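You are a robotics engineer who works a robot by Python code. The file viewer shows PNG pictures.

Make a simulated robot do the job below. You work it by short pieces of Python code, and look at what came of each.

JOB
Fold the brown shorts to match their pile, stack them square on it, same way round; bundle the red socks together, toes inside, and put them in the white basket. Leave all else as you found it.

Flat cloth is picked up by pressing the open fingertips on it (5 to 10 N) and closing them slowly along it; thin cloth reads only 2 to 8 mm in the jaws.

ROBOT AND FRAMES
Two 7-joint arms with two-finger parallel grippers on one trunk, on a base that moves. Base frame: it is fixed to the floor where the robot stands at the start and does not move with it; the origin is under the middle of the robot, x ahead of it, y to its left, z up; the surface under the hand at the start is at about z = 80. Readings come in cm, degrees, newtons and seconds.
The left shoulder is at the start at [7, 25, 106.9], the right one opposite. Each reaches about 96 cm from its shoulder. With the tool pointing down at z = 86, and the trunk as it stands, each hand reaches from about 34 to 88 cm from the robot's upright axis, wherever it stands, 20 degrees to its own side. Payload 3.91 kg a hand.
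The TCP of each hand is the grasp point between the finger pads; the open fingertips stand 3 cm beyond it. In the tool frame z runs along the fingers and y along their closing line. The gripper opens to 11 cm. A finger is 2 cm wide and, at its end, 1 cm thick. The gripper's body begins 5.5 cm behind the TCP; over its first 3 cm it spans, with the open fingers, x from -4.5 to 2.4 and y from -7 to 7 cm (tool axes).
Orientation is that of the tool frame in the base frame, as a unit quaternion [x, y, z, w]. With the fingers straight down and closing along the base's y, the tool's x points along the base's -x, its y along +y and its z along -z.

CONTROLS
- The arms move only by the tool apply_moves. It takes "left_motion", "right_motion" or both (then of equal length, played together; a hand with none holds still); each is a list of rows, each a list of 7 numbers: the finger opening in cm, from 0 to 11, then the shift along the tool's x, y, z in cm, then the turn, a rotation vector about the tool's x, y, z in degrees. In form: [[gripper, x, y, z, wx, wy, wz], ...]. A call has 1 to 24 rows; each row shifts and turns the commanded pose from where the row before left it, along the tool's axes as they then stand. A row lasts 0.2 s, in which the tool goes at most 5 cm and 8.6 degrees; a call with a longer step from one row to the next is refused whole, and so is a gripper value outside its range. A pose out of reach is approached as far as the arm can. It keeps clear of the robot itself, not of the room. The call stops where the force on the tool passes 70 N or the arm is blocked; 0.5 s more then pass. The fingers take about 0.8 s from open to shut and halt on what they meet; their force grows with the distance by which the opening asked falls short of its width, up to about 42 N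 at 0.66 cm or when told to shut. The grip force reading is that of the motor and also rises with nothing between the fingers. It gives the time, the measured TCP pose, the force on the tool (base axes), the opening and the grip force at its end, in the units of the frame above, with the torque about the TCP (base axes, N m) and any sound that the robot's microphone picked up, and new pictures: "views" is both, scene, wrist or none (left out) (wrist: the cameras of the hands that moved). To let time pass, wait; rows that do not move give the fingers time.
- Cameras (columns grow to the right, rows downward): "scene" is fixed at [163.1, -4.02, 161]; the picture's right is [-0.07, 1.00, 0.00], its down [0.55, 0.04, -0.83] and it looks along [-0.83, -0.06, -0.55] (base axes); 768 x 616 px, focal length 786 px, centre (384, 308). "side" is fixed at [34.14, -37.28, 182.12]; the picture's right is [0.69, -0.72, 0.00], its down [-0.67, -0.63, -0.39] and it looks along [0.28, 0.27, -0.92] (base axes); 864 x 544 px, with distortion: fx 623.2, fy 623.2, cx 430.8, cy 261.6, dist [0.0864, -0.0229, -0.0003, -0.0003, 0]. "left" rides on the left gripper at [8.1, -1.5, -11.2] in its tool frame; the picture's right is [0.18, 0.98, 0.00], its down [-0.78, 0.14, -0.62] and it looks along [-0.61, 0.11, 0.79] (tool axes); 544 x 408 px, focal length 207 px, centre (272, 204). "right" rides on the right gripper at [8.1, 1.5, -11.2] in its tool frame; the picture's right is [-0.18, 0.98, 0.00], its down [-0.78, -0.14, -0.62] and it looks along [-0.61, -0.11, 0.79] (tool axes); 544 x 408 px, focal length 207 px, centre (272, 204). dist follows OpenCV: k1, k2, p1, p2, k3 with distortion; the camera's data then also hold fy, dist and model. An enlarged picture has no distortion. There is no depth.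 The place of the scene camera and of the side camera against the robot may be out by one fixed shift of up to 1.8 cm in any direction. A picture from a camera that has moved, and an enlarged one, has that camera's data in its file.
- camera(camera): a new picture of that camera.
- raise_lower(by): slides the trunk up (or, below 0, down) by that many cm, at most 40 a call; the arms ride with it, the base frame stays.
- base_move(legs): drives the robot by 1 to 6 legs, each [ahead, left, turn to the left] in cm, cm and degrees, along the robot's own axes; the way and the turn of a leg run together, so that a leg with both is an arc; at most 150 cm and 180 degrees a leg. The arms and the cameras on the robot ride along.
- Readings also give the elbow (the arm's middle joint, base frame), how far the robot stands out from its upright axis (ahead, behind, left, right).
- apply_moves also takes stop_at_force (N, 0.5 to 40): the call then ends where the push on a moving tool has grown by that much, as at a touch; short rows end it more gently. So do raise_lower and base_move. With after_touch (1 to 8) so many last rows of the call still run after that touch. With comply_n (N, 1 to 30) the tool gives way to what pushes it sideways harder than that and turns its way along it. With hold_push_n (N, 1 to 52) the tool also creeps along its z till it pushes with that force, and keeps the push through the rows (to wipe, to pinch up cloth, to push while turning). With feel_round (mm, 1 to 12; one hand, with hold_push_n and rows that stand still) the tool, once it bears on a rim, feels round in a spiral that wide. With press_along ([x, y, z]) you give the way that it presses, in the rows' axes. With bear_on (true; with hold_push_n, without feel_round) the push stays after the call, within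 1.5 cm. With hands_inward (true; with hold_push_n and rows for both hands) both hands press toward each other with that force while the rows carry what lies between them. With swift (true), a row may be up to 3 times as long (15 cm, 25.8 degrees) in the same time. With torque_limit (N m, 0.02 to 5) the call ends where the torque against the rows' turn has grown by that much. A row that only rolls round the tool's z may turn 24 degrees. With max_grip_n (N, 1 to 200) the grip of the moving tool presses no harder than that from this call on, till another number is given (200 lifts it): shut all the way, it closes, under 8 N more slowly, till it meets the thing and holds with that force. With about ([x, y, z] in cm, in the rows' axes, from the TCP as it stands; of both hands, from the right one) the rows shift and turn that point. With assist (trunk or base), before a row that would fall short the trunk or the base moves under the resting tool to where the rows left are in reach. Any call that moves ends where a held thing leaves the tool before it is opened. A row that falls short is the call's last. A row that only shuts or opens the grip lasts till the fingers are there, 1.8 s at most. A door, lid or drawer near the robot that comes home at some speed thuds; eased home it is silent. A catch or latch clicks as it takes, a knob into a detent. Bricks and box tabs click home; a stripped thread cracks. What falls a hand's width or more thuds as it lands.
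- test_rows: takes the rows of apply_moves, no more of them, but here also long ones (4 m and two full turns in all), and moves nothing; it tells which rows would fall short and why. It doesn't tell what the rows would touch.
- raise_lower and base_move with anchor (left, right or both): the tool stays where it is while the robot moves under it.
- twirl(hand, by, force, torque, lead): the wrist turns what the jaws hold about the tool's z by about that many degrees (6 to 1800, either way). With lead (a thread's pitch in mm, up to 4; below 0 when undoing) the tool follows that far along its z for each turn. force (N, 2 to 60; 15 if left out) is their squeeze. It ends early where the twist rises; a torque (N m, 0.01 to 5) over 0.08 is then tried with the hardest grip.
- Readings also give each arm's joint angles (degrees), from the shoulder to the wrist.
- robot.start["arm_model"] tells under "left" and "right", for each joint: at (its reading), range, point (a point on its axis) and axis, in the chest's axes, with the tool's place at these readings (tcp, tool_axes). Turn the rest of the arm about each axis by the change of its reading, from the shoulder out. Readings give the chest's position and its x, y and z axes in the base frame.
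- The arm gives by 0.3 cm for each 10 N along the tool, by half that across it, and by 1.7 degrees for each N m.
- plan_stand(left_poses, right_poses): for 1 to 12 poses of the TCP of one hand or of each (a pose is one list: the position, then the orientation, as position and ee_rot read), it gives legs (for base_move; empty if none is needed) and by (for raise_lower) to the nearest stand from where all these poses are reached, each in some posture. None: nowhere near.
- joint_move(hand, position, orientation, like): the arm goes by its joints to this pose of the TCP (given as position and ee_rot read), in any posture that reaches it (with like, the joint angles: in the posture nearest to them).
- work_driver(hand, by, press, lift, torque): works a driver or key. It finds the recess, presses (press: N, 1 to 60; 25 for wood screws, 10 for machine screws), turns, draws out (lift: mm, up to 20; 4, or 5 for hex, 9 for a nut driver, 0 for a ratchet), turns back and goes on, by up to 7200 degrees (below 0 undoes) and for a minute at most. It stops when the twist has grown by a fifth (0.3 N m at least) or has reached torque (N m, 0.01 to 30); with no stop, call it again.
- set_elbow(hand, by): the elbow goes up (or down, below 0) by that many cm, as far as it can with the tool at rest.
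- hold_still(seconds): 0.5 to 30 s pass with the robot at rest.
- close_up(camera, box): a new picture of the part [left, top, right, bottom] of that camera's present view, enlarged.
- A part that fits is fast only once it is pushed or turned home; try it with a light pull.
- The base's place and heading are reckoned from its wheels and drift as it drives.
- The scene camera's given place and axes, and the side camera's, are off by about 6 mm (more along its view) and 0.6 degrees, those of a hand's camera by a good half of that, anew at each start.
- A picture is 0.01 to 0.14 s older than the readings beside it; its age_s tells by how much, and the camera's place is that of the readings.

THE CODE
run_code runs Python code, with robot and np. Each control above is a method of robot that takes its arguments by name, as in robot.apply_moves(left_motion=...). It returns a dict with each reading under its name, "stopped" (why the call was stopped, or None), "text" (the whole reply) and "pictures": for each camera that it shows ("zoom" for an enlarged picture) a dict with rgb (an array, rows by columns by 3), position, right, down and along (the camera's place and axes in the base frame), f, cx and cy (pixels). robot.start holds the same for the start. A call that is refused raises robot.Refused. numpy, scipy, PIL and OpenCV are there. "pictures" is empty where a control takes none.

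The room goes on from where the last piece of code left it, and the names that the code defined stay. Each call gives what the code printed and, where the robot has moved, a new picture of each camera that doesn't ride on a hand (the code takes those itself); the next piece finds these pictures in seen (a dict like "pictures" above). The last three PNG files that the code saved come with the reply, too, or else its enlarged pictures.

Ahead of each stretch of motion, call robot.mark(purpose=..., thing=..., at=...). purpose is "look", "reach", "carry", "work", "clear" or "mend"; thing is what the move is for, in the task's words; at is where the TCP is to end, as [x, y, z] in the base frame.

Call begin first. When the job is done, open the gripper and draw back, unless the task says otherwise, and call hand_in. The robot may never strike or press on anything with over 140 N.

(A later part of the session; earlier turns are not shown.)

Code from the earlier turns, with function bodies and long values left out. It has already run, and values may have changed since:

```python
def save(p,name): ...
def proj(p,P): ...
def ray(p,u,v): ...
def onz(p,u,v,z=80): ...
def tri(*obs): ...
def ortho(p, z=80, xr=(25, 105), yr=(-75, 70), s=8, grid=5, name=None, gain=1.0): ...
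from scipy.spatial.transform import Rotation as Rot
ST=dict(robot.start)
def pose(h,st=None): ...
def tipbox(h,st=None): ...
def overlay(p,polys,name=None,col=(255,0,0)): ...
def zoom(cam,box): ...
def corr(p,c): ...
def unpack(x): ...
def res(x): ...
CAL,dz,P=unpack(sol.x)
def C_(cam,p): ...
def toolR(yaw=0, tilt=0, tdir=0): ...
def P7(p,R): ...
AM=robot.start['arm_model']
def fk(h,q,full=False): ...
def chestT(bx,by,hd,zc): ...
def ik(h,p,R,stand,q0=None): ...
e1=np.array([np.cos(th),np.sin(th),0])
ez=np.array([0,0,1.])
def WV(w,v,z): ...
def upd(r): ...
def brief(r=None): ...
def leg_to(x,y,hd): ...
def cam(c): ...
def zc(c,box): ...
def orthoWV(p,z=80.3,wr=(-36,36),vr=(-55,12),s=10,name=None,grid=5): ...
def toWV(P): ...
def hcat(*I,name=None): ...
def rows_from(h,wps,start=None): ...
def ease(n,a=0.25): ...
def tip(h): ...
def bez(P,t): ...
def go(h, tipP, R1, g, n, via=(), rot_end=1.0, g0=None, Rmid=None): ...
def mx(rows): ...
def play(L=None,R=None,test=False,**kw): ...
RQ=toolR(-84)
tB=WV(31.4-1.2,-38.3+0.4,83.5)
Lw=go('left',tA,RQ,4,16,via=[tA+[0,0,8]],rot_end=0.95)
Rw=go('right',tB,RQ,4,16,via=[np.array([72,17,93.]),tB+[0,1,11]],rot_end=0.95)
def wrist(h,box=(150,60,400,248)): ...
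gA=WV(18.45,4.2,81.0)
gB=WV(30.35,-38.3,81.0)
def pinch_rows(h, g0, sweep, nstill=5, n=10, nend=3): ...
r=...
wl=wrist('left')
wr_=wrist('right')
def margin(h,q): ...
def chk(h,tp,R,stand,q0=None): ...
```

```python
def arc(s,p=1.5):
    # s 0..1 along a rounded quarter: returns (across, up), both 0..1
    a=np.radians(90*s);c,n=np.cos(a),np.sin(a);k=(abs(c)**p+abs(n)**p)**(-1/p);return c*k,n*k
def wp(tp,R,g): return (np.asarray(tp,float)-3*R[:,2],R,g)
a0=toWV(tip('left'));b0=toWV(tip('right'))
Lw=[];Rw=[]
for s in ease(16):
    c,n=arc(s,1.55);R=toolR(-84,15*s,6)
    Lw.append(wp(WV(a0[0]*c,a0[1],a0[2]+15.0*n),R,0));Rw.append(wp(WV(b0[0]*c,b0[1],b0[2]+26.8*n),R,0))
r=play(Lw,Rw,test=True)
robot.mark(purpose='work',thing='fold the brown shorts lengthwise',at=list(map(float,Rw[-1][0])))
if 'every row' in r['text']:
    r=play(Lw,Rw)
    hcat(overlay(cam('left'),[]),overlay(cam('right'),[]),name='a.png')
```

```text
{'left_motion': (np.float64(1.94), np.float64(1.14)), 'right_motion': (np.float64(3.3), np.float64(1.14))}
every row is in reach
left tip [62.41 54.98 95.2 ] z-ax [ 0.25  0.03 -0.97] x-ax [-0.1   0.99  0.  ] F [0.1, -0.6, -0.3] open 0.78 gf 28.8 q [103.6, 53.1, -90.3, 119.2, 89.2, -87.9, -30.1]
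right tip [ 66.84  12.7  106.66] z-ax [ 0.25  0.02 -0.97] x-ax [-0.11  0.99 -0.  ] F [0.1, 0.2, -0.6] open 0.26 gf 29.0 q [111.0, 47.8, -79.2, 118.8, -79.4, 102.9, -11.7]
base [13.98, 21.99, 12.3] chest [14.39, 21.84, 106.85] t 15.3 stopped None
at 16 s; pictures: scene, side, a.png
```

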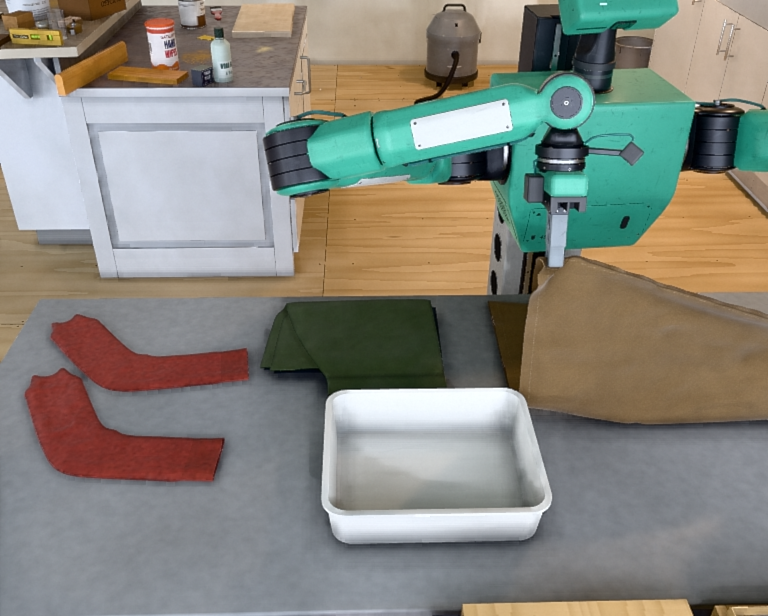

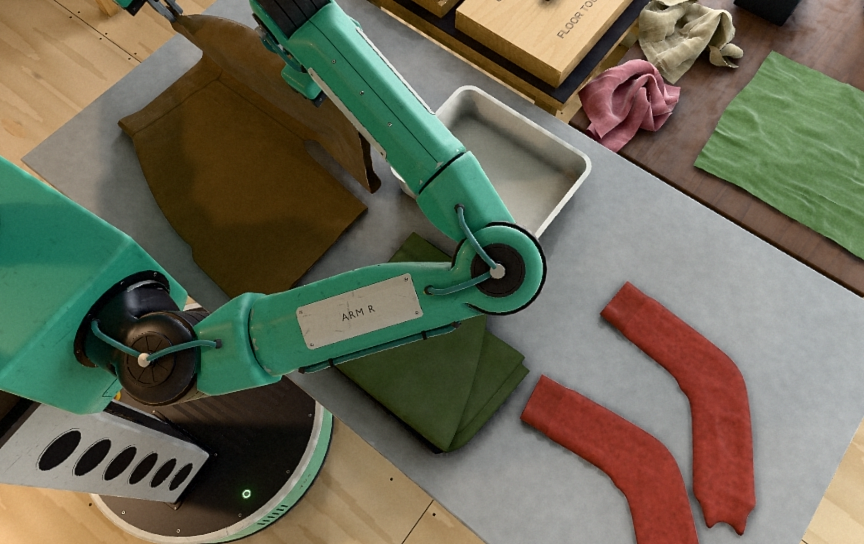

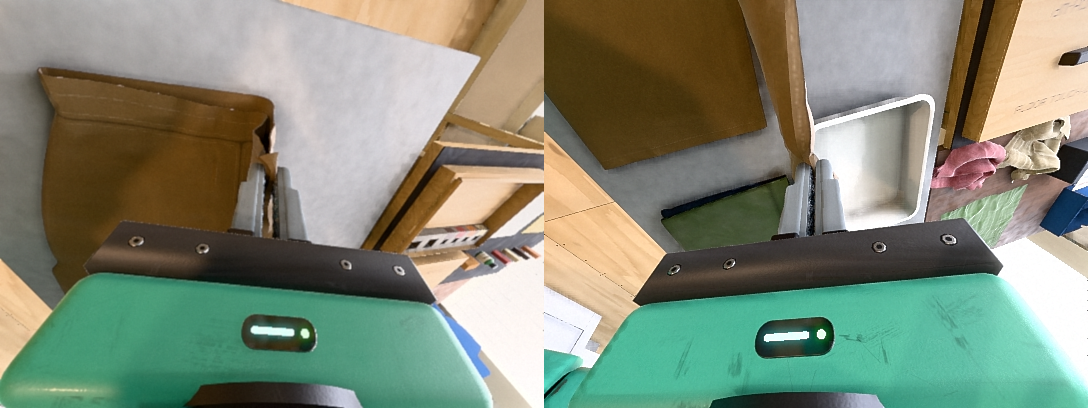

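```python
robot.mark(purpose='work',thing='fold the brown shorts lengthwise',at=list(map(float,pose('right')[0])))
r=upd(robot.base_move(legs=[leg_to(-12,27,6)],anchor='both'));brief()
print(toWV(tip('left')),toWV(tip('right')))
overlay(zc('scene',[490,190,648,316]),tipbox('right'),'c.png')
Sa=zc('side',[90,0,490,340]);orthoWV(Sa,name='a.png');overlay(Sa,np.concatenate([tipbox('left'),tipbox('right')]),'b.png')
```

```text
left tip [62.1  54.78 95.22] z-ax [ 0.25  0.03 -0.97] x-ax [-0.09  1.    0.01] F [0.3, -0.6, -0.1] open 0.78 gf 28.6 q [99.9, 30.1, -91.6, 72.0, 86.7, -84.8, -48.2]
right tip [ 66.39  12.61 106.65] z-ax [ 0.26  0.03 -0.97] x-ax [-0.1   1.    0.01] F [-0.1, 0.3, -0.5] open 0.26 gf 29.2 q [105.3, 28.4, -83.5, 64.5, -92.6, 95.8, -53.8]
base [-12.44, 26.87, 5.6] chest [-11.9, 27.06, 106.77] t 22.5 stopped None
[-0.35  4.   95.22] [ -0.49 -38.39 106.65]
at 24 s; pictures: scene, side, c.png, a.png, b.png
```

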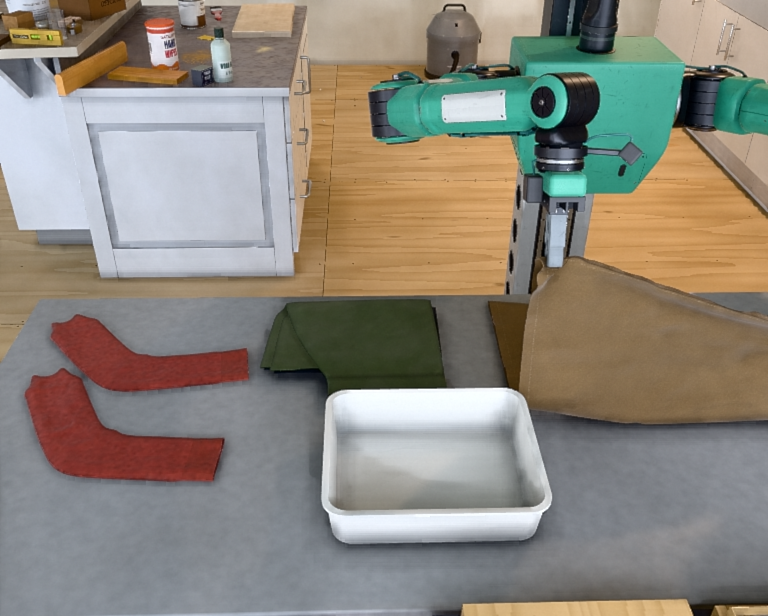

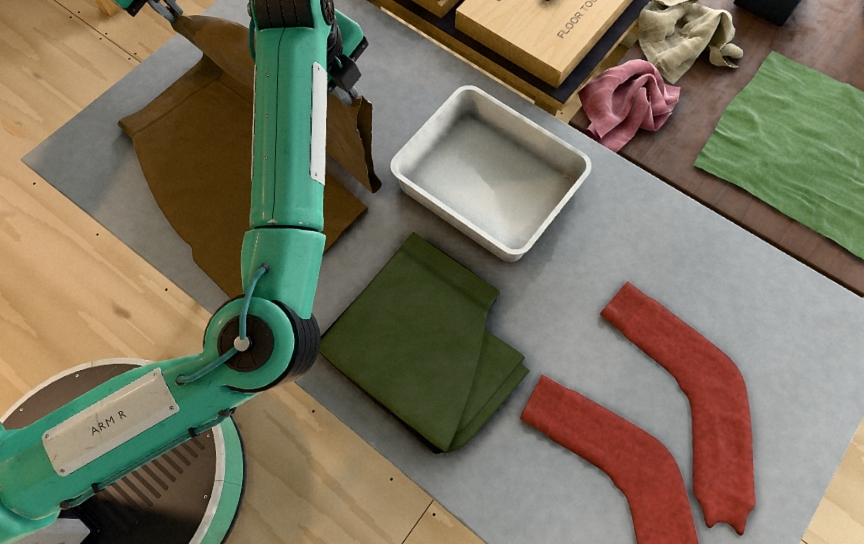

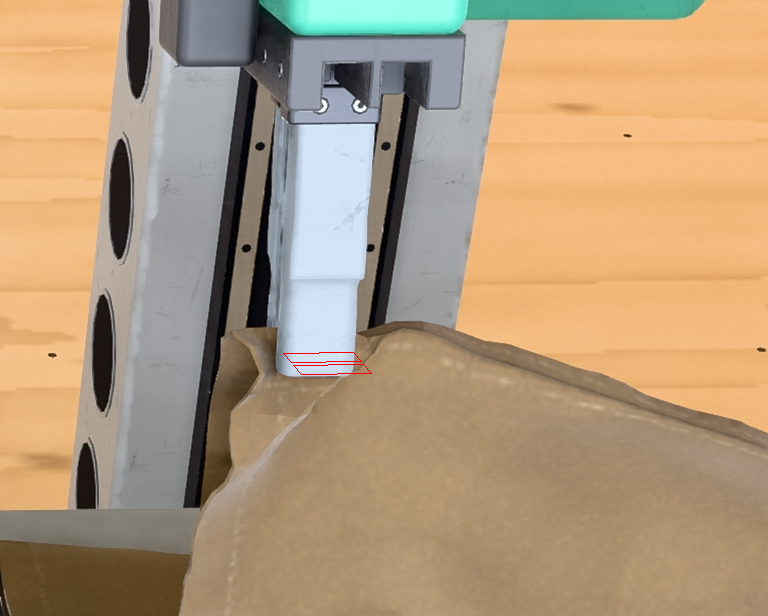

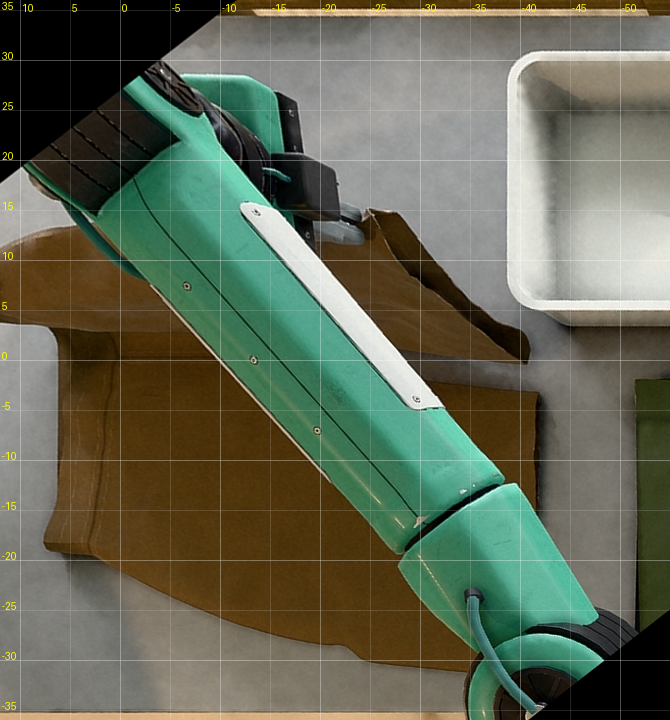

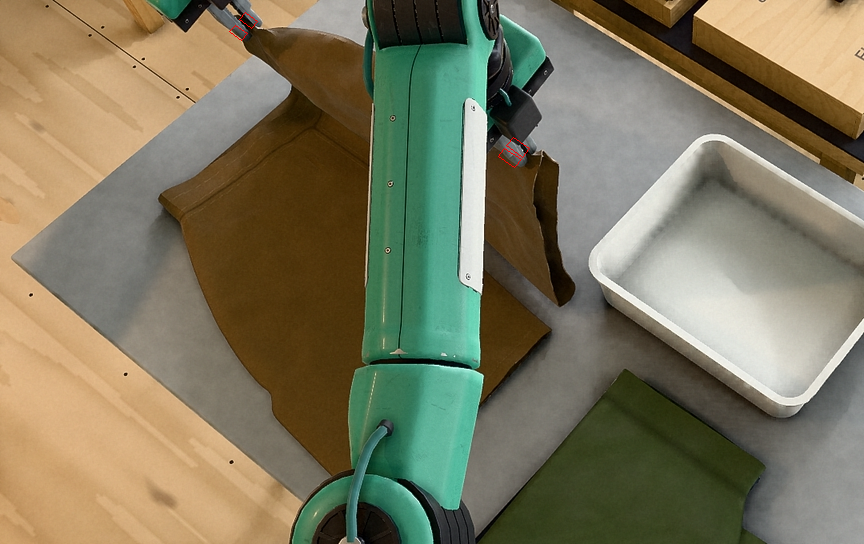

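```python
a0=toWV(tip('left'));b0=toWV(tip('right'))
a1=np.array([-16.5,4.1,82.1]);b1=np.array([-28.2,-38.4,81.8])
Lw=[];Rw=[]
for s in ease(18):
    n,c=arc(s,1.4);R=toolR(-84,15+25*s,6)
    f=lambda p,q:WV(p[0]+(q[0]-p[0])*c,p[1]+(q[1]-p[1])*s,q[2]+(p[2]-q[2])*n)
    Lw.append(wp(f(a0,a1),R,0));Rw.append(wp(f(b0,b1),R,0))
r=play(Lw,Rw,test=True)
robot.mark(purpose='work',thing='fold the brown shorts lengthwise',at=list(map(float,Rw[-1][0])))
if 'every row' in r['text']:
    r=play(Lw,Rw)
    hcat(overlay(wrist('left',(100,0,444,258)),[]),overlay(wrist('right',(100,0,444,258)),[]),name='a.png')
    Sa=zc('side',[90,0,490,340]);Sb=zc('scene',[460,230,768,476]);hcat(orthoWV(Sa,z=80.8,wr=(-36,10)),orthoWV(Sb,z=80.8,wr=(-36,10)),name='b.png');save(Sb,'c.png')
```

```text
{'left_motion': (np.float64(1.65), np.float64(1.7)), 'right_motion': (np.float64(2.82), np.float64(1.7))}
every row is in reach
left tip [46.07 53.16 82.06] z-ax [ 0.64  0.06 -0.77] x-ax [-0.1   0.99 -0.  ] F [0.7, -0.5, 0.1] open 0.44 gf 42.5 q [88.2, 50.5, -100.9, 123.0, 41.8, -71.7, -6.4]
right tip [38.83  9.67 81.71] z-ax [ 0.64  0.07 -0.77] x-ax [-0.1   0.99  0.  ] F [0.5, 1.0, 0.9] open 0.26 gf 29.0 q [80.6, 60.1, -97.4, 141.8, -145.3, 80.6, -1.9]
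base [-12.43, 26.87, 5.6] chest [-12.01, 26.99, 106.79] t 28.0 stopped None
at 28 s; pictures: scene, side, a.png, b.png, c.png
```

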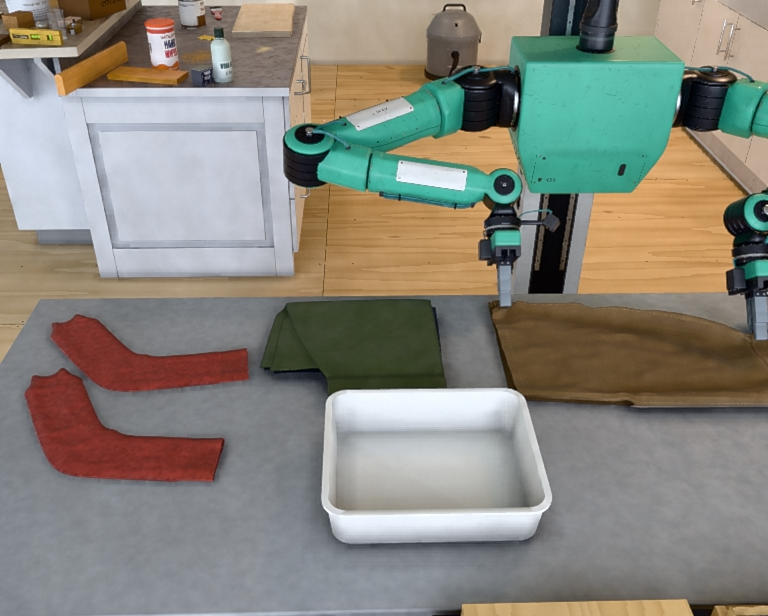

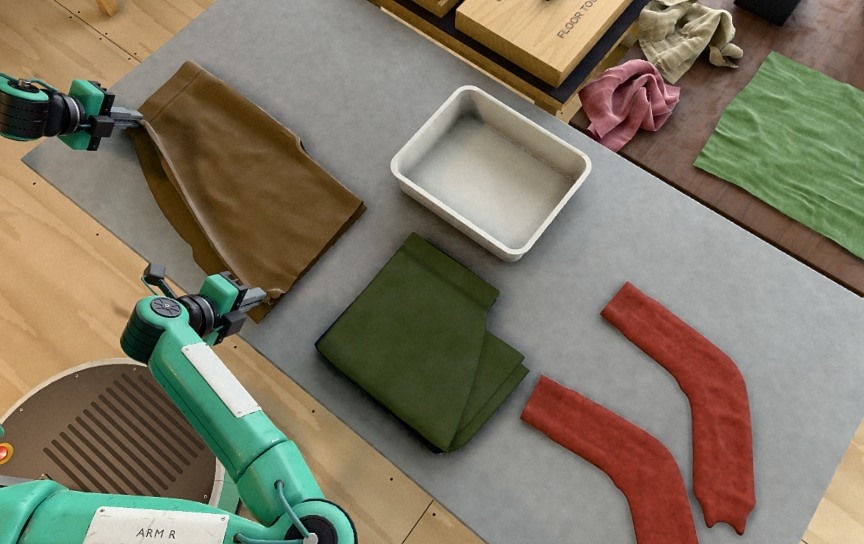

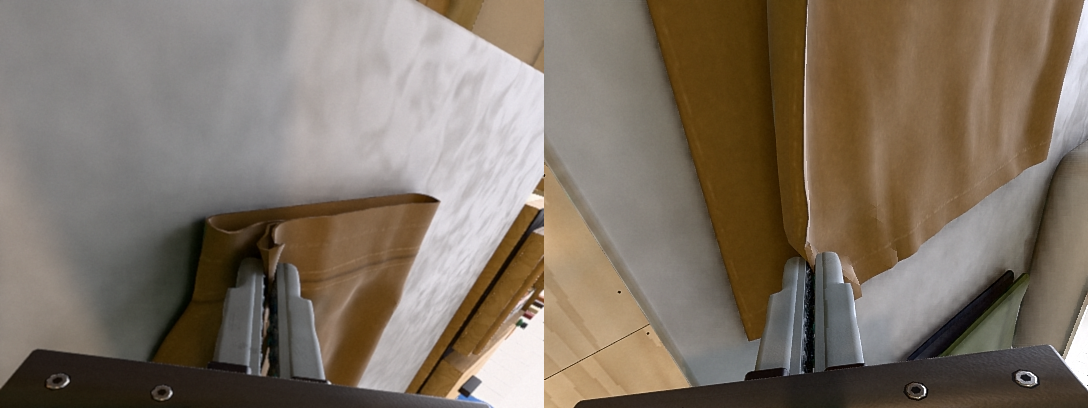

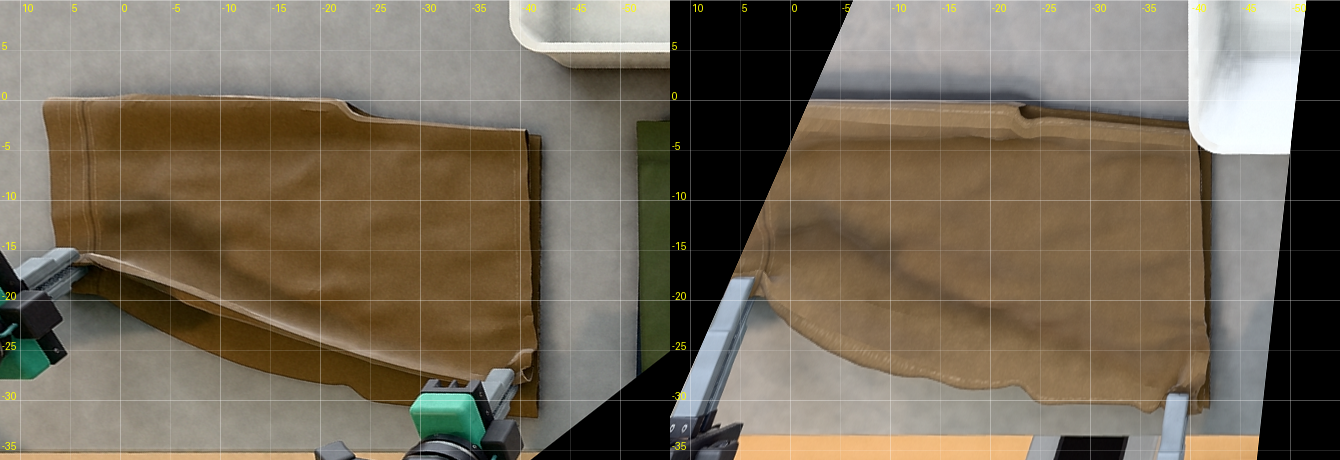

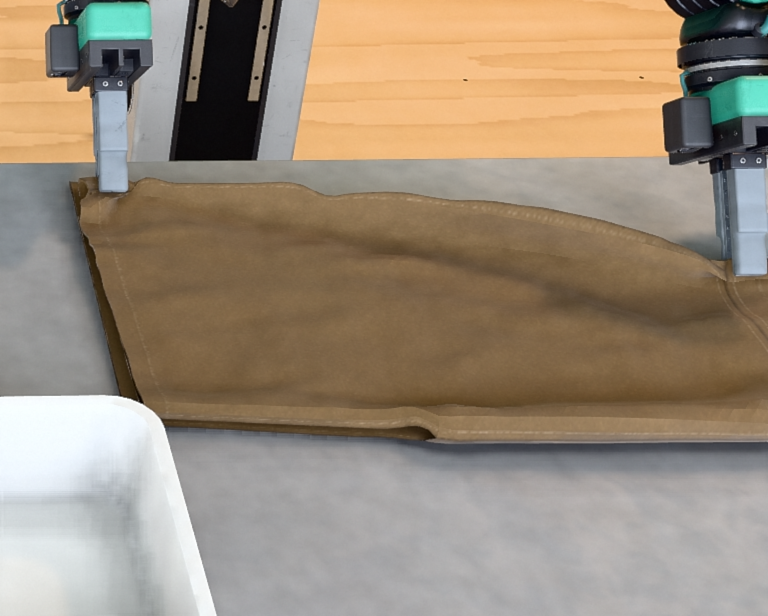

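```python
def release_path(h,yaw,tilt,tdir,g1=3.0,back=4.5,up=7,tilt1=15,n1=4,n2=9,extra=(0,0,0)):
    d=np.array([np.cos(np.radians(tdir)),np.sin(np.radians(tdir)),0]);t=np.radians(tilt)
    nup=np.cos(t)*d+np.sin(t)*ez;t0=tip(h);g0=ST[h+'_opening'];W=[]
    for i in range(1,n1+1):
        s=i/n1;g=g0+(g1-g0)*s;W.append(wp(t0+nup*(g-g0)/2*0.8,toolR(yaw,tilt,tdir),max(g,1.25)))
    t1=t0+nup*(g1-g0)/2*0.8
    for s in ease(n2):
        q=bez([t1,t1-d*back+ez*1.5,t1-d*back+ez*up+np.array(extra)],s);W.append(wp(q,toolR(yaw,tilt+(tilt1-tilt)*s,tdir),g1+s*1.0))
    return W
Lw=release_path('left',-84,40,6,back=5,up=8,tilt1=8);Rw=release_path('right',-84,40,6,back=5,up=8,tilt1=8)
r=play(Lw,Rw,test=True)
robot.mark(purpose='clear',thing='brown shorts',at=list(map(float,Rw[-1][0])))
if 'every row' in r['text']:
    r=play(Lw,Rw)
    hcat(overlay(wrist('left',(100,0,444,258)),[]),overlay(wrist('right',(100,0,444,258)),[]),name='a.png')
    Sa=zc('side',[90,0,490,340]);Sb=zc('scene',[460,230,768,476]);hcat(orthoWV(Sa,z=80.8,wr=(-36,10)),orthoWV(Sb,z=80.8,wr=(-36,10)),name='b.png');save(Sb,'c.png')
```

```text
{'left_motion': (np.float64(1.52), np.float64(4.34)), 'right_motion': (np.float64(1.52), np.float64(4.34))}
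every row is in reach
left tip [41.82 52.68 90.69] z-ax [ 0.15  0.01 -0.99] x-ax [-0.1   0.99 -0.  ] F [0.2, 0.0, 0.0] open 3.95 gf 0.0 q [99.4, 47.0, -92.6, 112.0, 89.7, -87.8, -24.7]
right tip [34.7   9.23 90.41] z-ax [ 0.14  0.01 -0.99] x-ax [-0.11  0.99 -0.  ] F [0.1, -0.4, 0.0] open 3.98 gf 0.1 q [96.1, 57.0, -86.5, 132.1, -90.0, 92.1, -15.6]
base [-12.43, 26.87, 5.6] chest [-11.98, 26.98, 106.77] t 31.2 stopped None
at 31 s; pictures: scene, side, a.png, b.png, c.png
```

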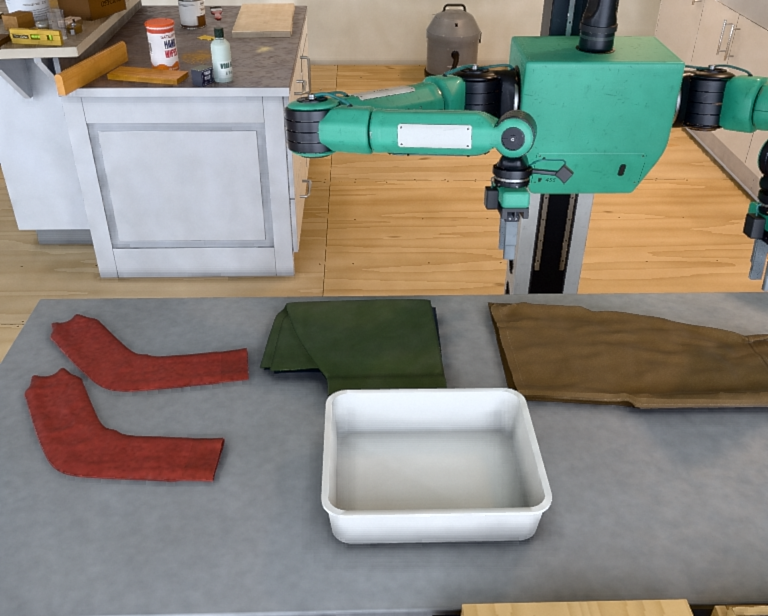

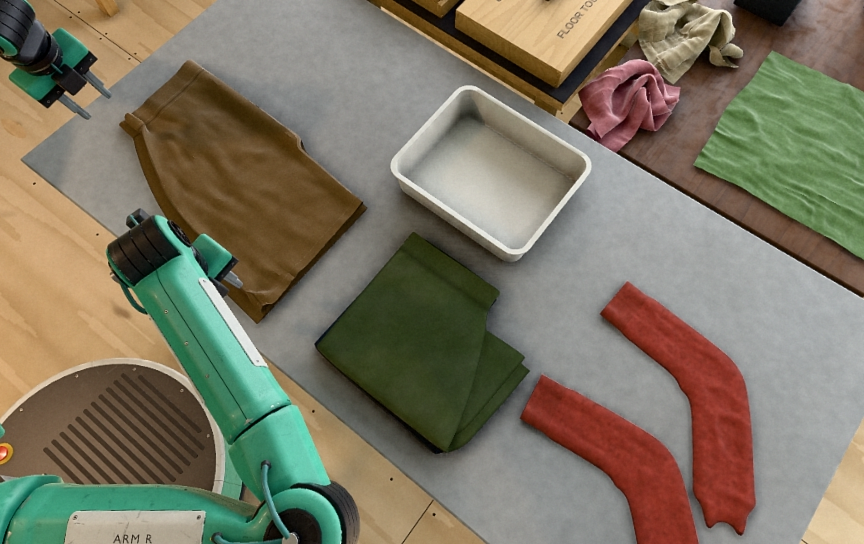

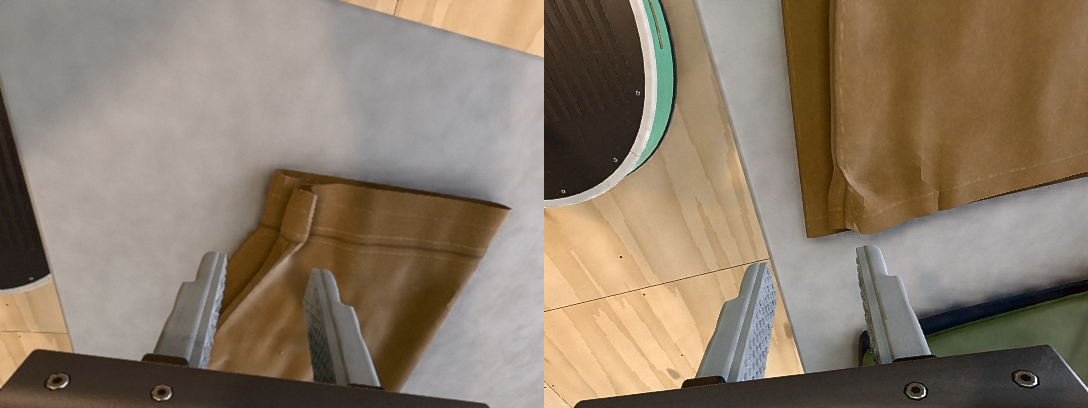

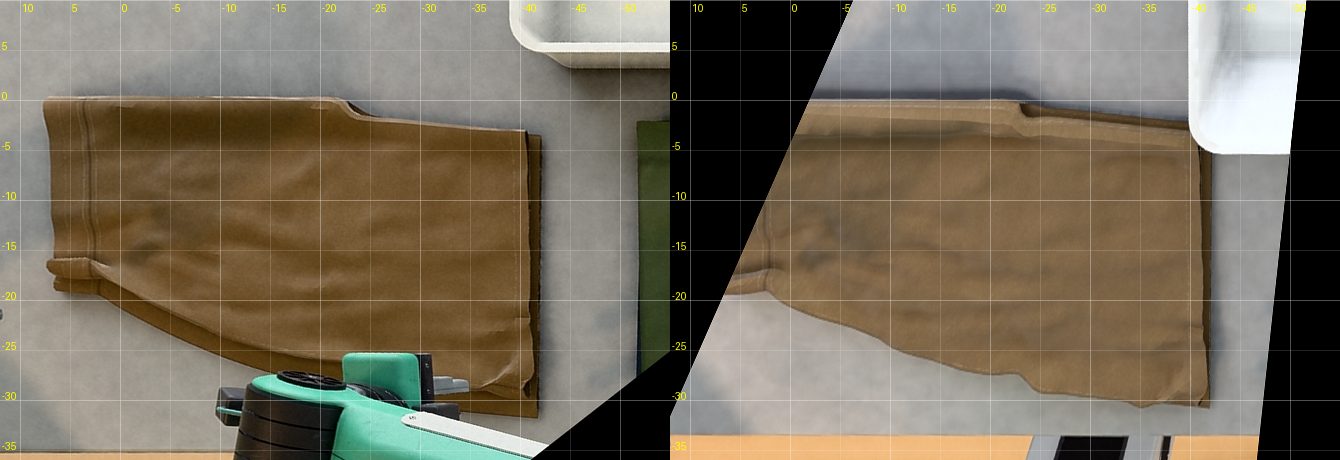

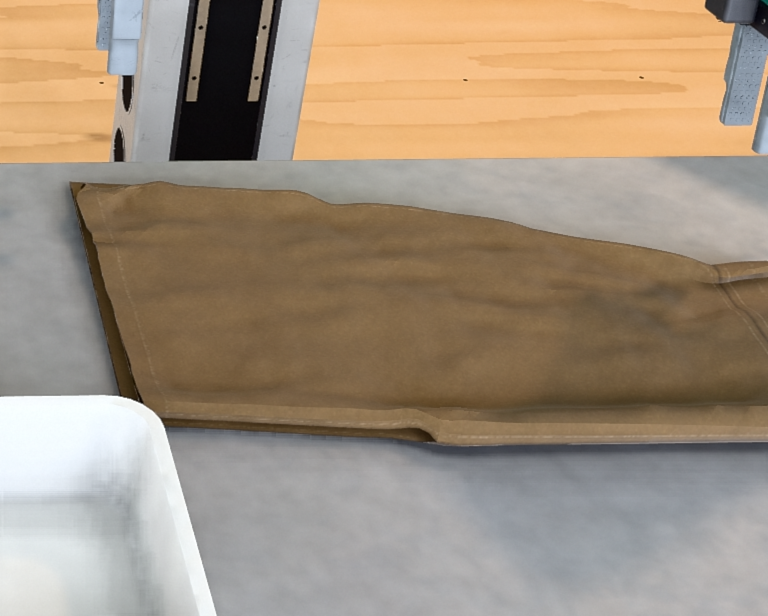

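```python
Wl=zoom('left',[250,85,430,220]);save(Wl,'a.png')
Sw=zc('side',[90,45,234,160]);save(Sw,'b.png')
Wr=zoom('right',[240,20,400,170]);save(Wr,'c.png')
```

```text
at 31 s; pictures: a.png, b.png, c.png
```

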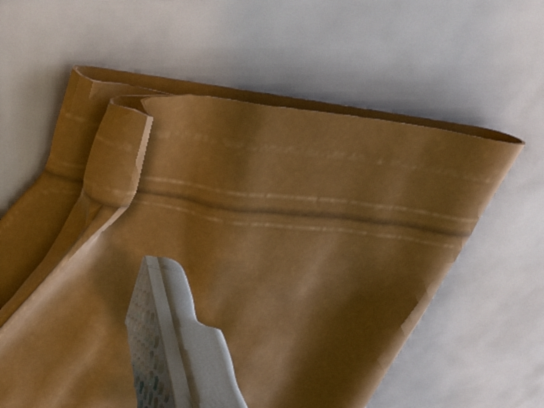

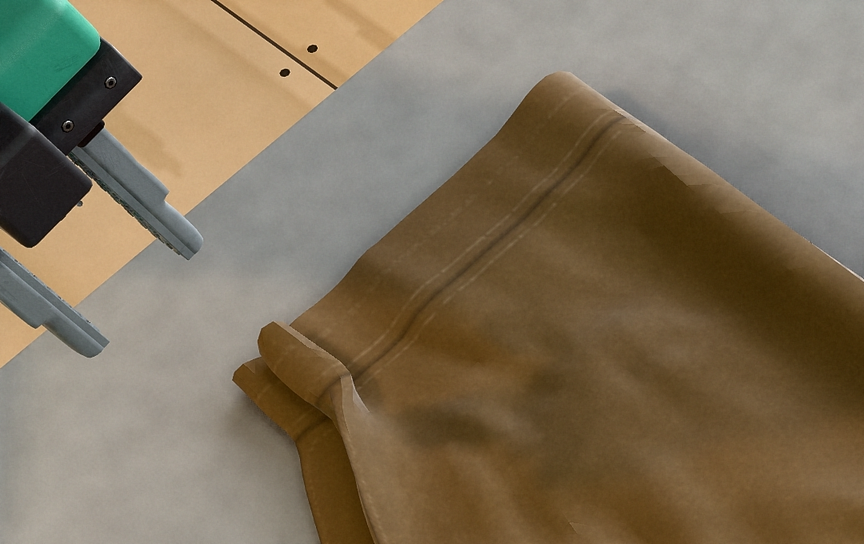

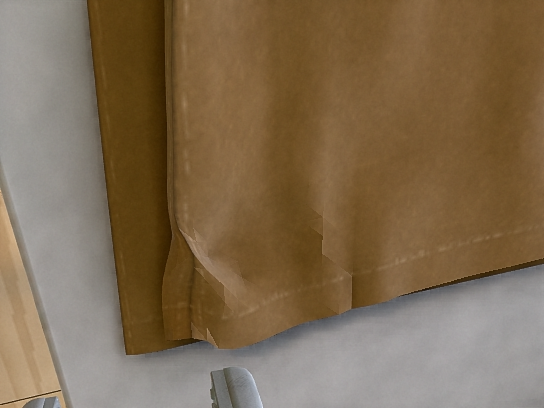

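```python
RL2=toolR(-174,10,186);RR2=toolR(6,10,6)
hl=WV(1.0,5.3,85);hr=WV(-12.5,5.3,84.0)
Lw=go('left',hl,RL2,4.5,18,via=[hl+[0,1,6]],rot_end=0.85)
Rw=go('right',hr,RR2,4.5,18,via=[hr+[-6,-8,8]],rot_end=0.85)
r=play(Lw,Rw,test=True)
L2=Lw+[wp(WV(-3.2,5.3,81),RL2,4.5)];R2=Rw+[wp(WV(-16.8,5.3,80.5),RR2,4.5)]
r=play(L2,R2,test=True)
print(tri((corr(Wl,CAL['L']),523,143),(Sw,560,72)))
print(toWV(tri((corr(Wl,CAL['L']),152,117),(Sw,275,322))[0]),toWV(tri((corr(Wl,CAL['L']),74,68),(Sw,233,379))[0]))
```

```text
{'left_motion': (np.float64(1.72), np.float64(7.3)), 'right_motion': (np.float64(3.35), np.float64(7.15))}
left hand would fall short: row 17 (row 17: the arm would meet the other arm; short by 0.4 cm and 0.0 degrees; another posture of the arm reaches the last pose; with assist the robot looks for a place from which the rows are in reach)
{'left_motion': (np.float64(5.8), np.float64(7.3)), 'right_motion': (np.float64(5.54), np.float64(7.15))}
left hand would fall short: row 17 (row 17: the arm would meet the other arm; short by 0.4 cm and 0.0 degrees; another posture of the arm reaches the last pose; with assist the robot looks for a place from which the rows are in reach)
(array([62.05, 57.71, 81.22]), [0.07, 0.07])
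[-16.53   6.08  81.92] [-19.22   6.9   80.16]
at 31 s; pictures: scene, side
```

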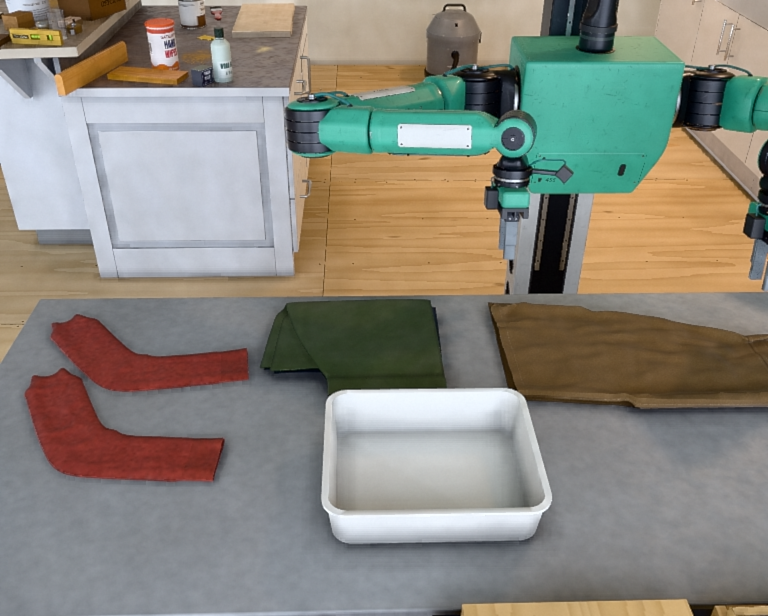

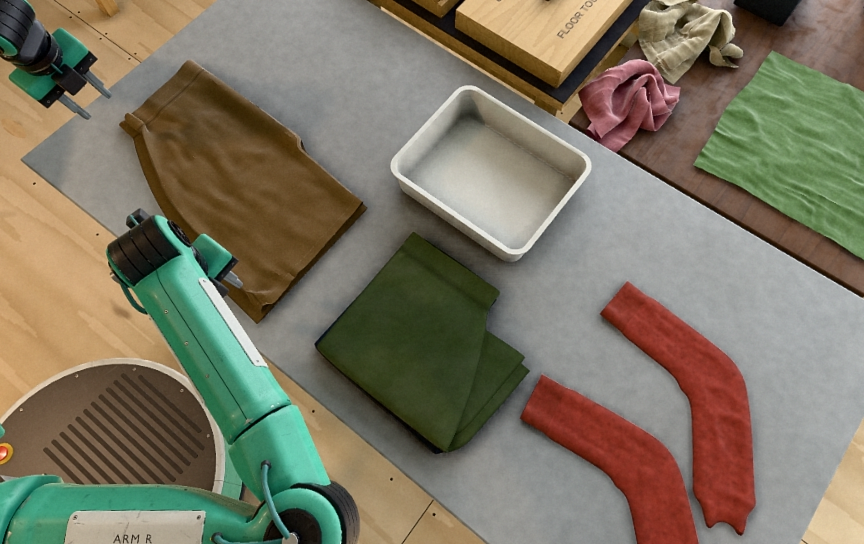

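```python
for ll,lr in ((0,20),(10,20),(0,30),(10,30),(5,25),(15,25),(20,10)):
    RL2=toolR(-174,ll,186);RR2=toolR(6,lr,6)
    Lw=go('left',hl,RL2,4.5,18,via=[hl+[0,1,6]],rot_end=0.85)
    Rw=go('right',hr,RR2,4.5,18,via=[hr+[-6,-8,8]],rot_end=0.85)
    L2=Lw+[wp(WV(-3.2,5.3,81),RL2,4.5)];R2=Rw+[wp(WV(-16.8,5.3,80.5),RR2,4.5)]
    print(ll,lr,robot.test_rows(left_motion=rows_from('left',L2),right_motion=rows_from('right',R2))['text'])
```

```text
0 20 every row is in reach
10 20 every row is in reach
0 30 every row is in reach
10 30 every row is in reach
5 25 every row is in reach
15 25 left hand would fall short: row 16, 17 (row 16: the arm would meet the other arm; short by 0.6 cm and 0.0 degrees; another posture of the arm reaches the last pose; with assist the robot looks for a place from which the rows are in reach)
right hand would fall short: row 17 (row 17: the arm would meet the other arm; short by 0.9 cm and 0.0 degrees; the last pose is in reach with the trunk moved by 15.0 cm; with assist the robot looks for a place from which the rows are in reach)
20 10 left hand would fall short: row 15, 16, 17, 18 (row 15: the arm is stretched; short by 1.3 cm and 1.0 degrees; another posture of the arm reaches the last pose; with assist the robot looks for a place from which the rows are in reach)
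right hand would fall short: row 15, 16 (row 15: the arm would meet the other arm; short by 0.5 cm and 0.0 degrees; the last pose is in reach with the trunk moved by 20.0 cm; with assist the robot looks for a place from which the rows are in reach)
at 31 s; pictures: scene, side
```

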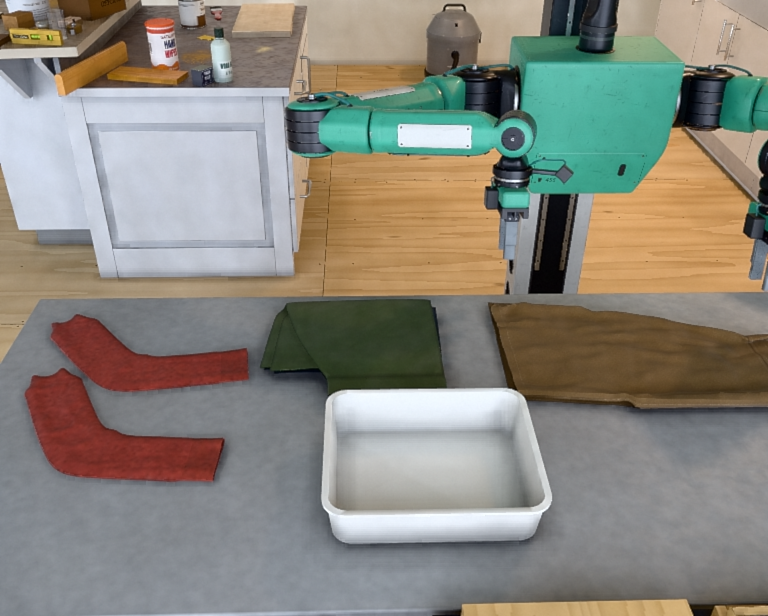

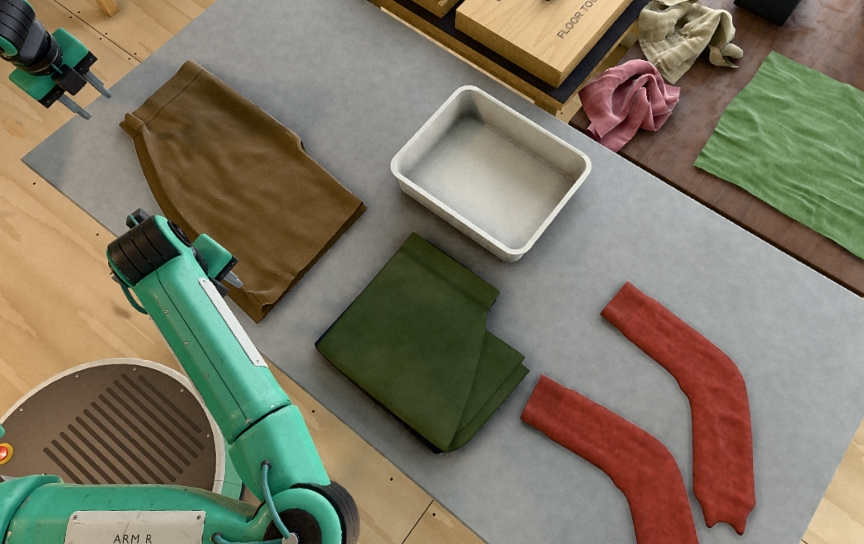

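```python
RL2=toolR(-174);RR2=toolR(6,20,6)
hl=WV(0.0,5.3,84.5);hr=WV(-12.5,5.3,83.8)
Lw=go('left',hl,RL2,4.5,18,via=[hl+[0,1,6]],rot_end=0.85)
Rw=go('right',hr,RR2,4.5,18,via=[hr+[-6,-8,8]],rot_end=0.85)
r=play(Lw,Rw,test=True)
robot.mark(purpose='reach',thing='waistband of the brown shorts',at=list(map(float,Rw[-1][0])))
if 'every row' in r['text']:
    r=play(Lw,Rw)
    wl=wrist('left',(100,20,444,278));wr_=wrist('right',(100,20,444,278))
    hcat(overlay(wl,tipbox('left')),overlay(wr_,tipbox('right')),name='a.png')
    hcat(orthoWV(wl,z=80.7,wr=(-22,4),vr=(-4,12),s=25,grid=1),orthoWV(wr_,z=80.7,wr=(-22,4),vr=(-4,12),s=25,grid=1),name='b.png')
```

```text
{'left_motion': (np.float64(1.61), np.float64(7.21)), 'right_motion': (np.float64(3.35), np.float64(7.2))}
every row is in reach
left tip [62.27 56.25 84.42] z-ax [-0.01 -0.   -1.  ] x-ax [ 0.99  0.11 -0.01] F [0.2, 0.1, 0.0] open 4.55 gf 0.0 q [92.0, 24.0, -94.2, 56.1, 93.3, -88.3, -147.2]
right tip [50.14 54.76 83.71] z-ax [ 0.34  0.03 -0.94] x-ax [-0.93 -0.1  -0.34] F [0.0, -0.5, 0.4] open 4.6 gf 0.1 q [92.3, -13.4, -96.8, 61.9, -104.3, 79.7, -102.5]
base [-12.43, 26.87, 5.6] chest [-11.87, 27.18, 106.64] t 35.9 stopped None
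at 36 s; pictures: scene, side, a.png, b.png
```

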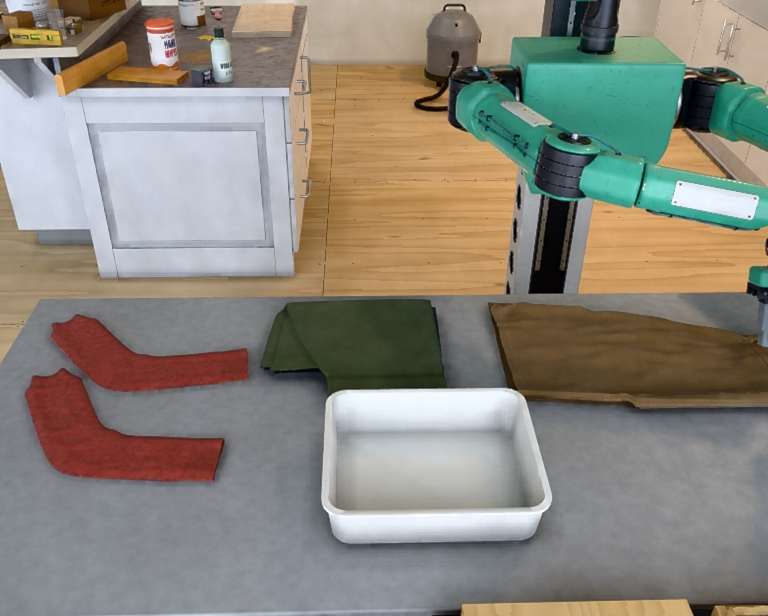

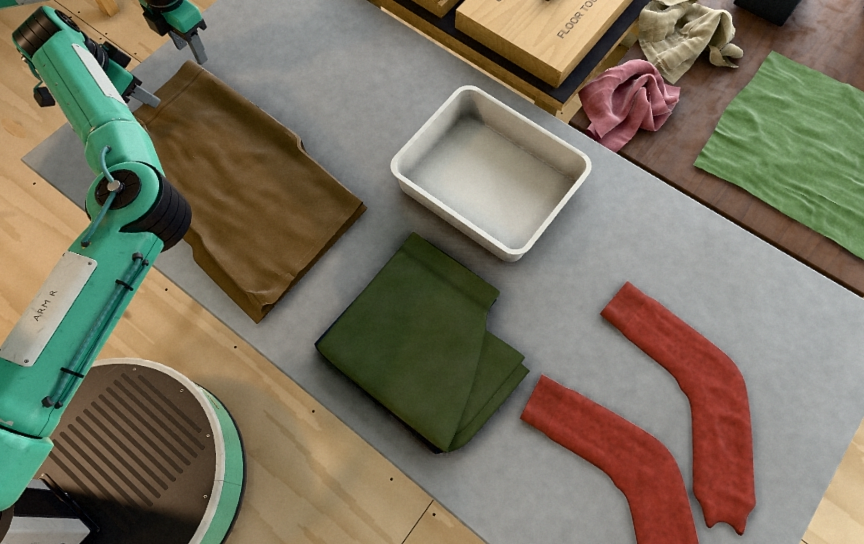

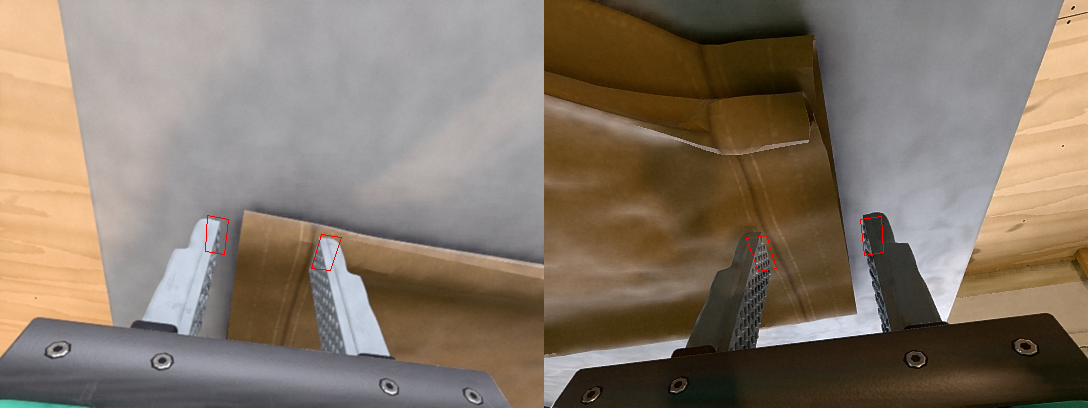

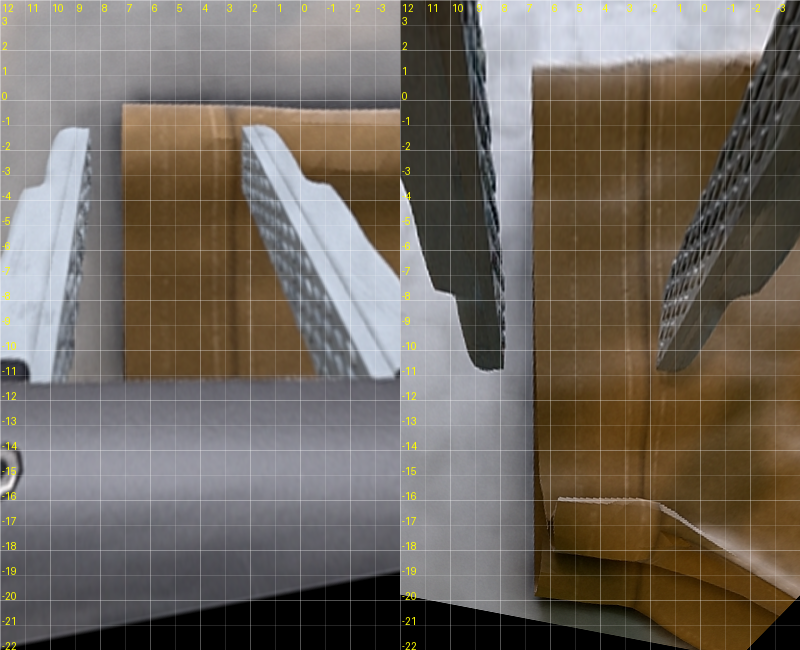

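```python
def rot(ax,a): return Rot.from_rotvec(np.asarray(ax,float)*np.radians(a)).as_matrix()
RLt=rot(e1,-5)@RL2;RRt=rot(e1,-5)@RR2
Lw=go('left',WV(-3.3,5.3,81.4),RLt,4.5,11,via=[WV(-1.5,5.3,84.5),WV(-3.3,5.3,84)])
R1=go('right',WV(-13.2,5.15,81.25),RRt,4.5,4)
Rw=R1+[wp(WV(-13.2-4.0*s,5.15,81.25),RRt,4.5) for s in ease(7)]
r=play(Lw,Rw,test=True)
robot.mark(purpose='reach',thing='waistband of the brown shorts',at=list(map(float,Rw[-1][0])))
if 'every row' in r['text']:
    r=play(Lw,Rw);m0={h:np.array(ST[h+'_moment']) for h in('left','right')};f0={h:np.array(ST[h+'_force']) for h in('left','right')}
    w1=wrist('right',(150,90,400,278))
    still=[[4.5,0,0,0,0,0,0]]*6
    r=upd(robot.apply_moves(left_motion=still,right_motion=still,hold_push_n=7,bear_on=True));brief()
    for h in('left','right'):print(h,toWV(tip(h)),'moment about e1',(np.array(ST[h+'_moment'])-m0[h])@e1,ST[h+'_moment'],m0[h],f0[h])
    wl=wrist('left',(150,90,400,278));wr_=wrist('right',(150,90,400,278))
    hcat(overlay(wl,[]),overlay(wr_,[]),name='a.png');save(w1,'b.png')
```

```text
{'left_motion': (np.float64(0.57), np.float64(0.56)), 'right_motion': (np.float64(0.81), np.float64(1.49))}
every row is in reach
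left tip [59.07 55.72 81.42] z-ax [ 0.01 -0.09 -1.  ] x-ax [1.  0.1 0. ] F [0.0, 0.1, 0.0] open 4.55 gf 0.1 q [88.5, 30.4, -91.9, 66.8, 93.5, -83.9, -144.0]
right tip [45.18 54.12 81.2 ] z-ax [ 0.35 -0.05 -0.94] x-ax [-0.93 -0.13 -0.34] F [0.9, -0.6, 0.1] open 4.6 gf 0.0 q [92.0, -14.5, -99.9, 68.6, -105.3, 83.6, -95.7]
base [-12.43, 26.87, 5.6] chest [-11.88, 27.19, 106.64] t 38.5 stopped None
left tip [59.02 55.64 80.56] z-ax [ 0.01 -0.09 -1.  ] x-ax [0.99 0.1  0.  ] F [0.6, 1.3, 6.0] open 4.55 gf 0.0 q [87.6, 30.3, -91.8, 66.5, 93.1, -83.1, -144.1]
right tip [45.37 54.1  80.51] z-ax [ 0.35 -0.05 -0.94] x-ax [-0.93 -0.13 -0.34] F [-1.1, -0.4, 6.8] open 4.6 gf 0.2 q [91.4, -14.8, -100.4, 67.7, -105.5, 83.1, -96.2]
base [-12.43, 26.87, 5.6] chest [-12.02, 27.17, 106.66] t 40.1 stopped None
left [-3.32  5.18 80.56] moment about e1 -0.10049747416950384 [-0.12, 0.0, 0.01] [-0.02  0.01  0.  ] [0.  0.1 0. ]
right [-17.05   5.07  80.51] moment about e1 -0.16016878789160027 [-0.1, 0.04, 0.0] [0.06 0.05 0.02] [ 0.9 -0.6  0.1]
at 40 s; pictures: scene, side, a.png, b.png
```

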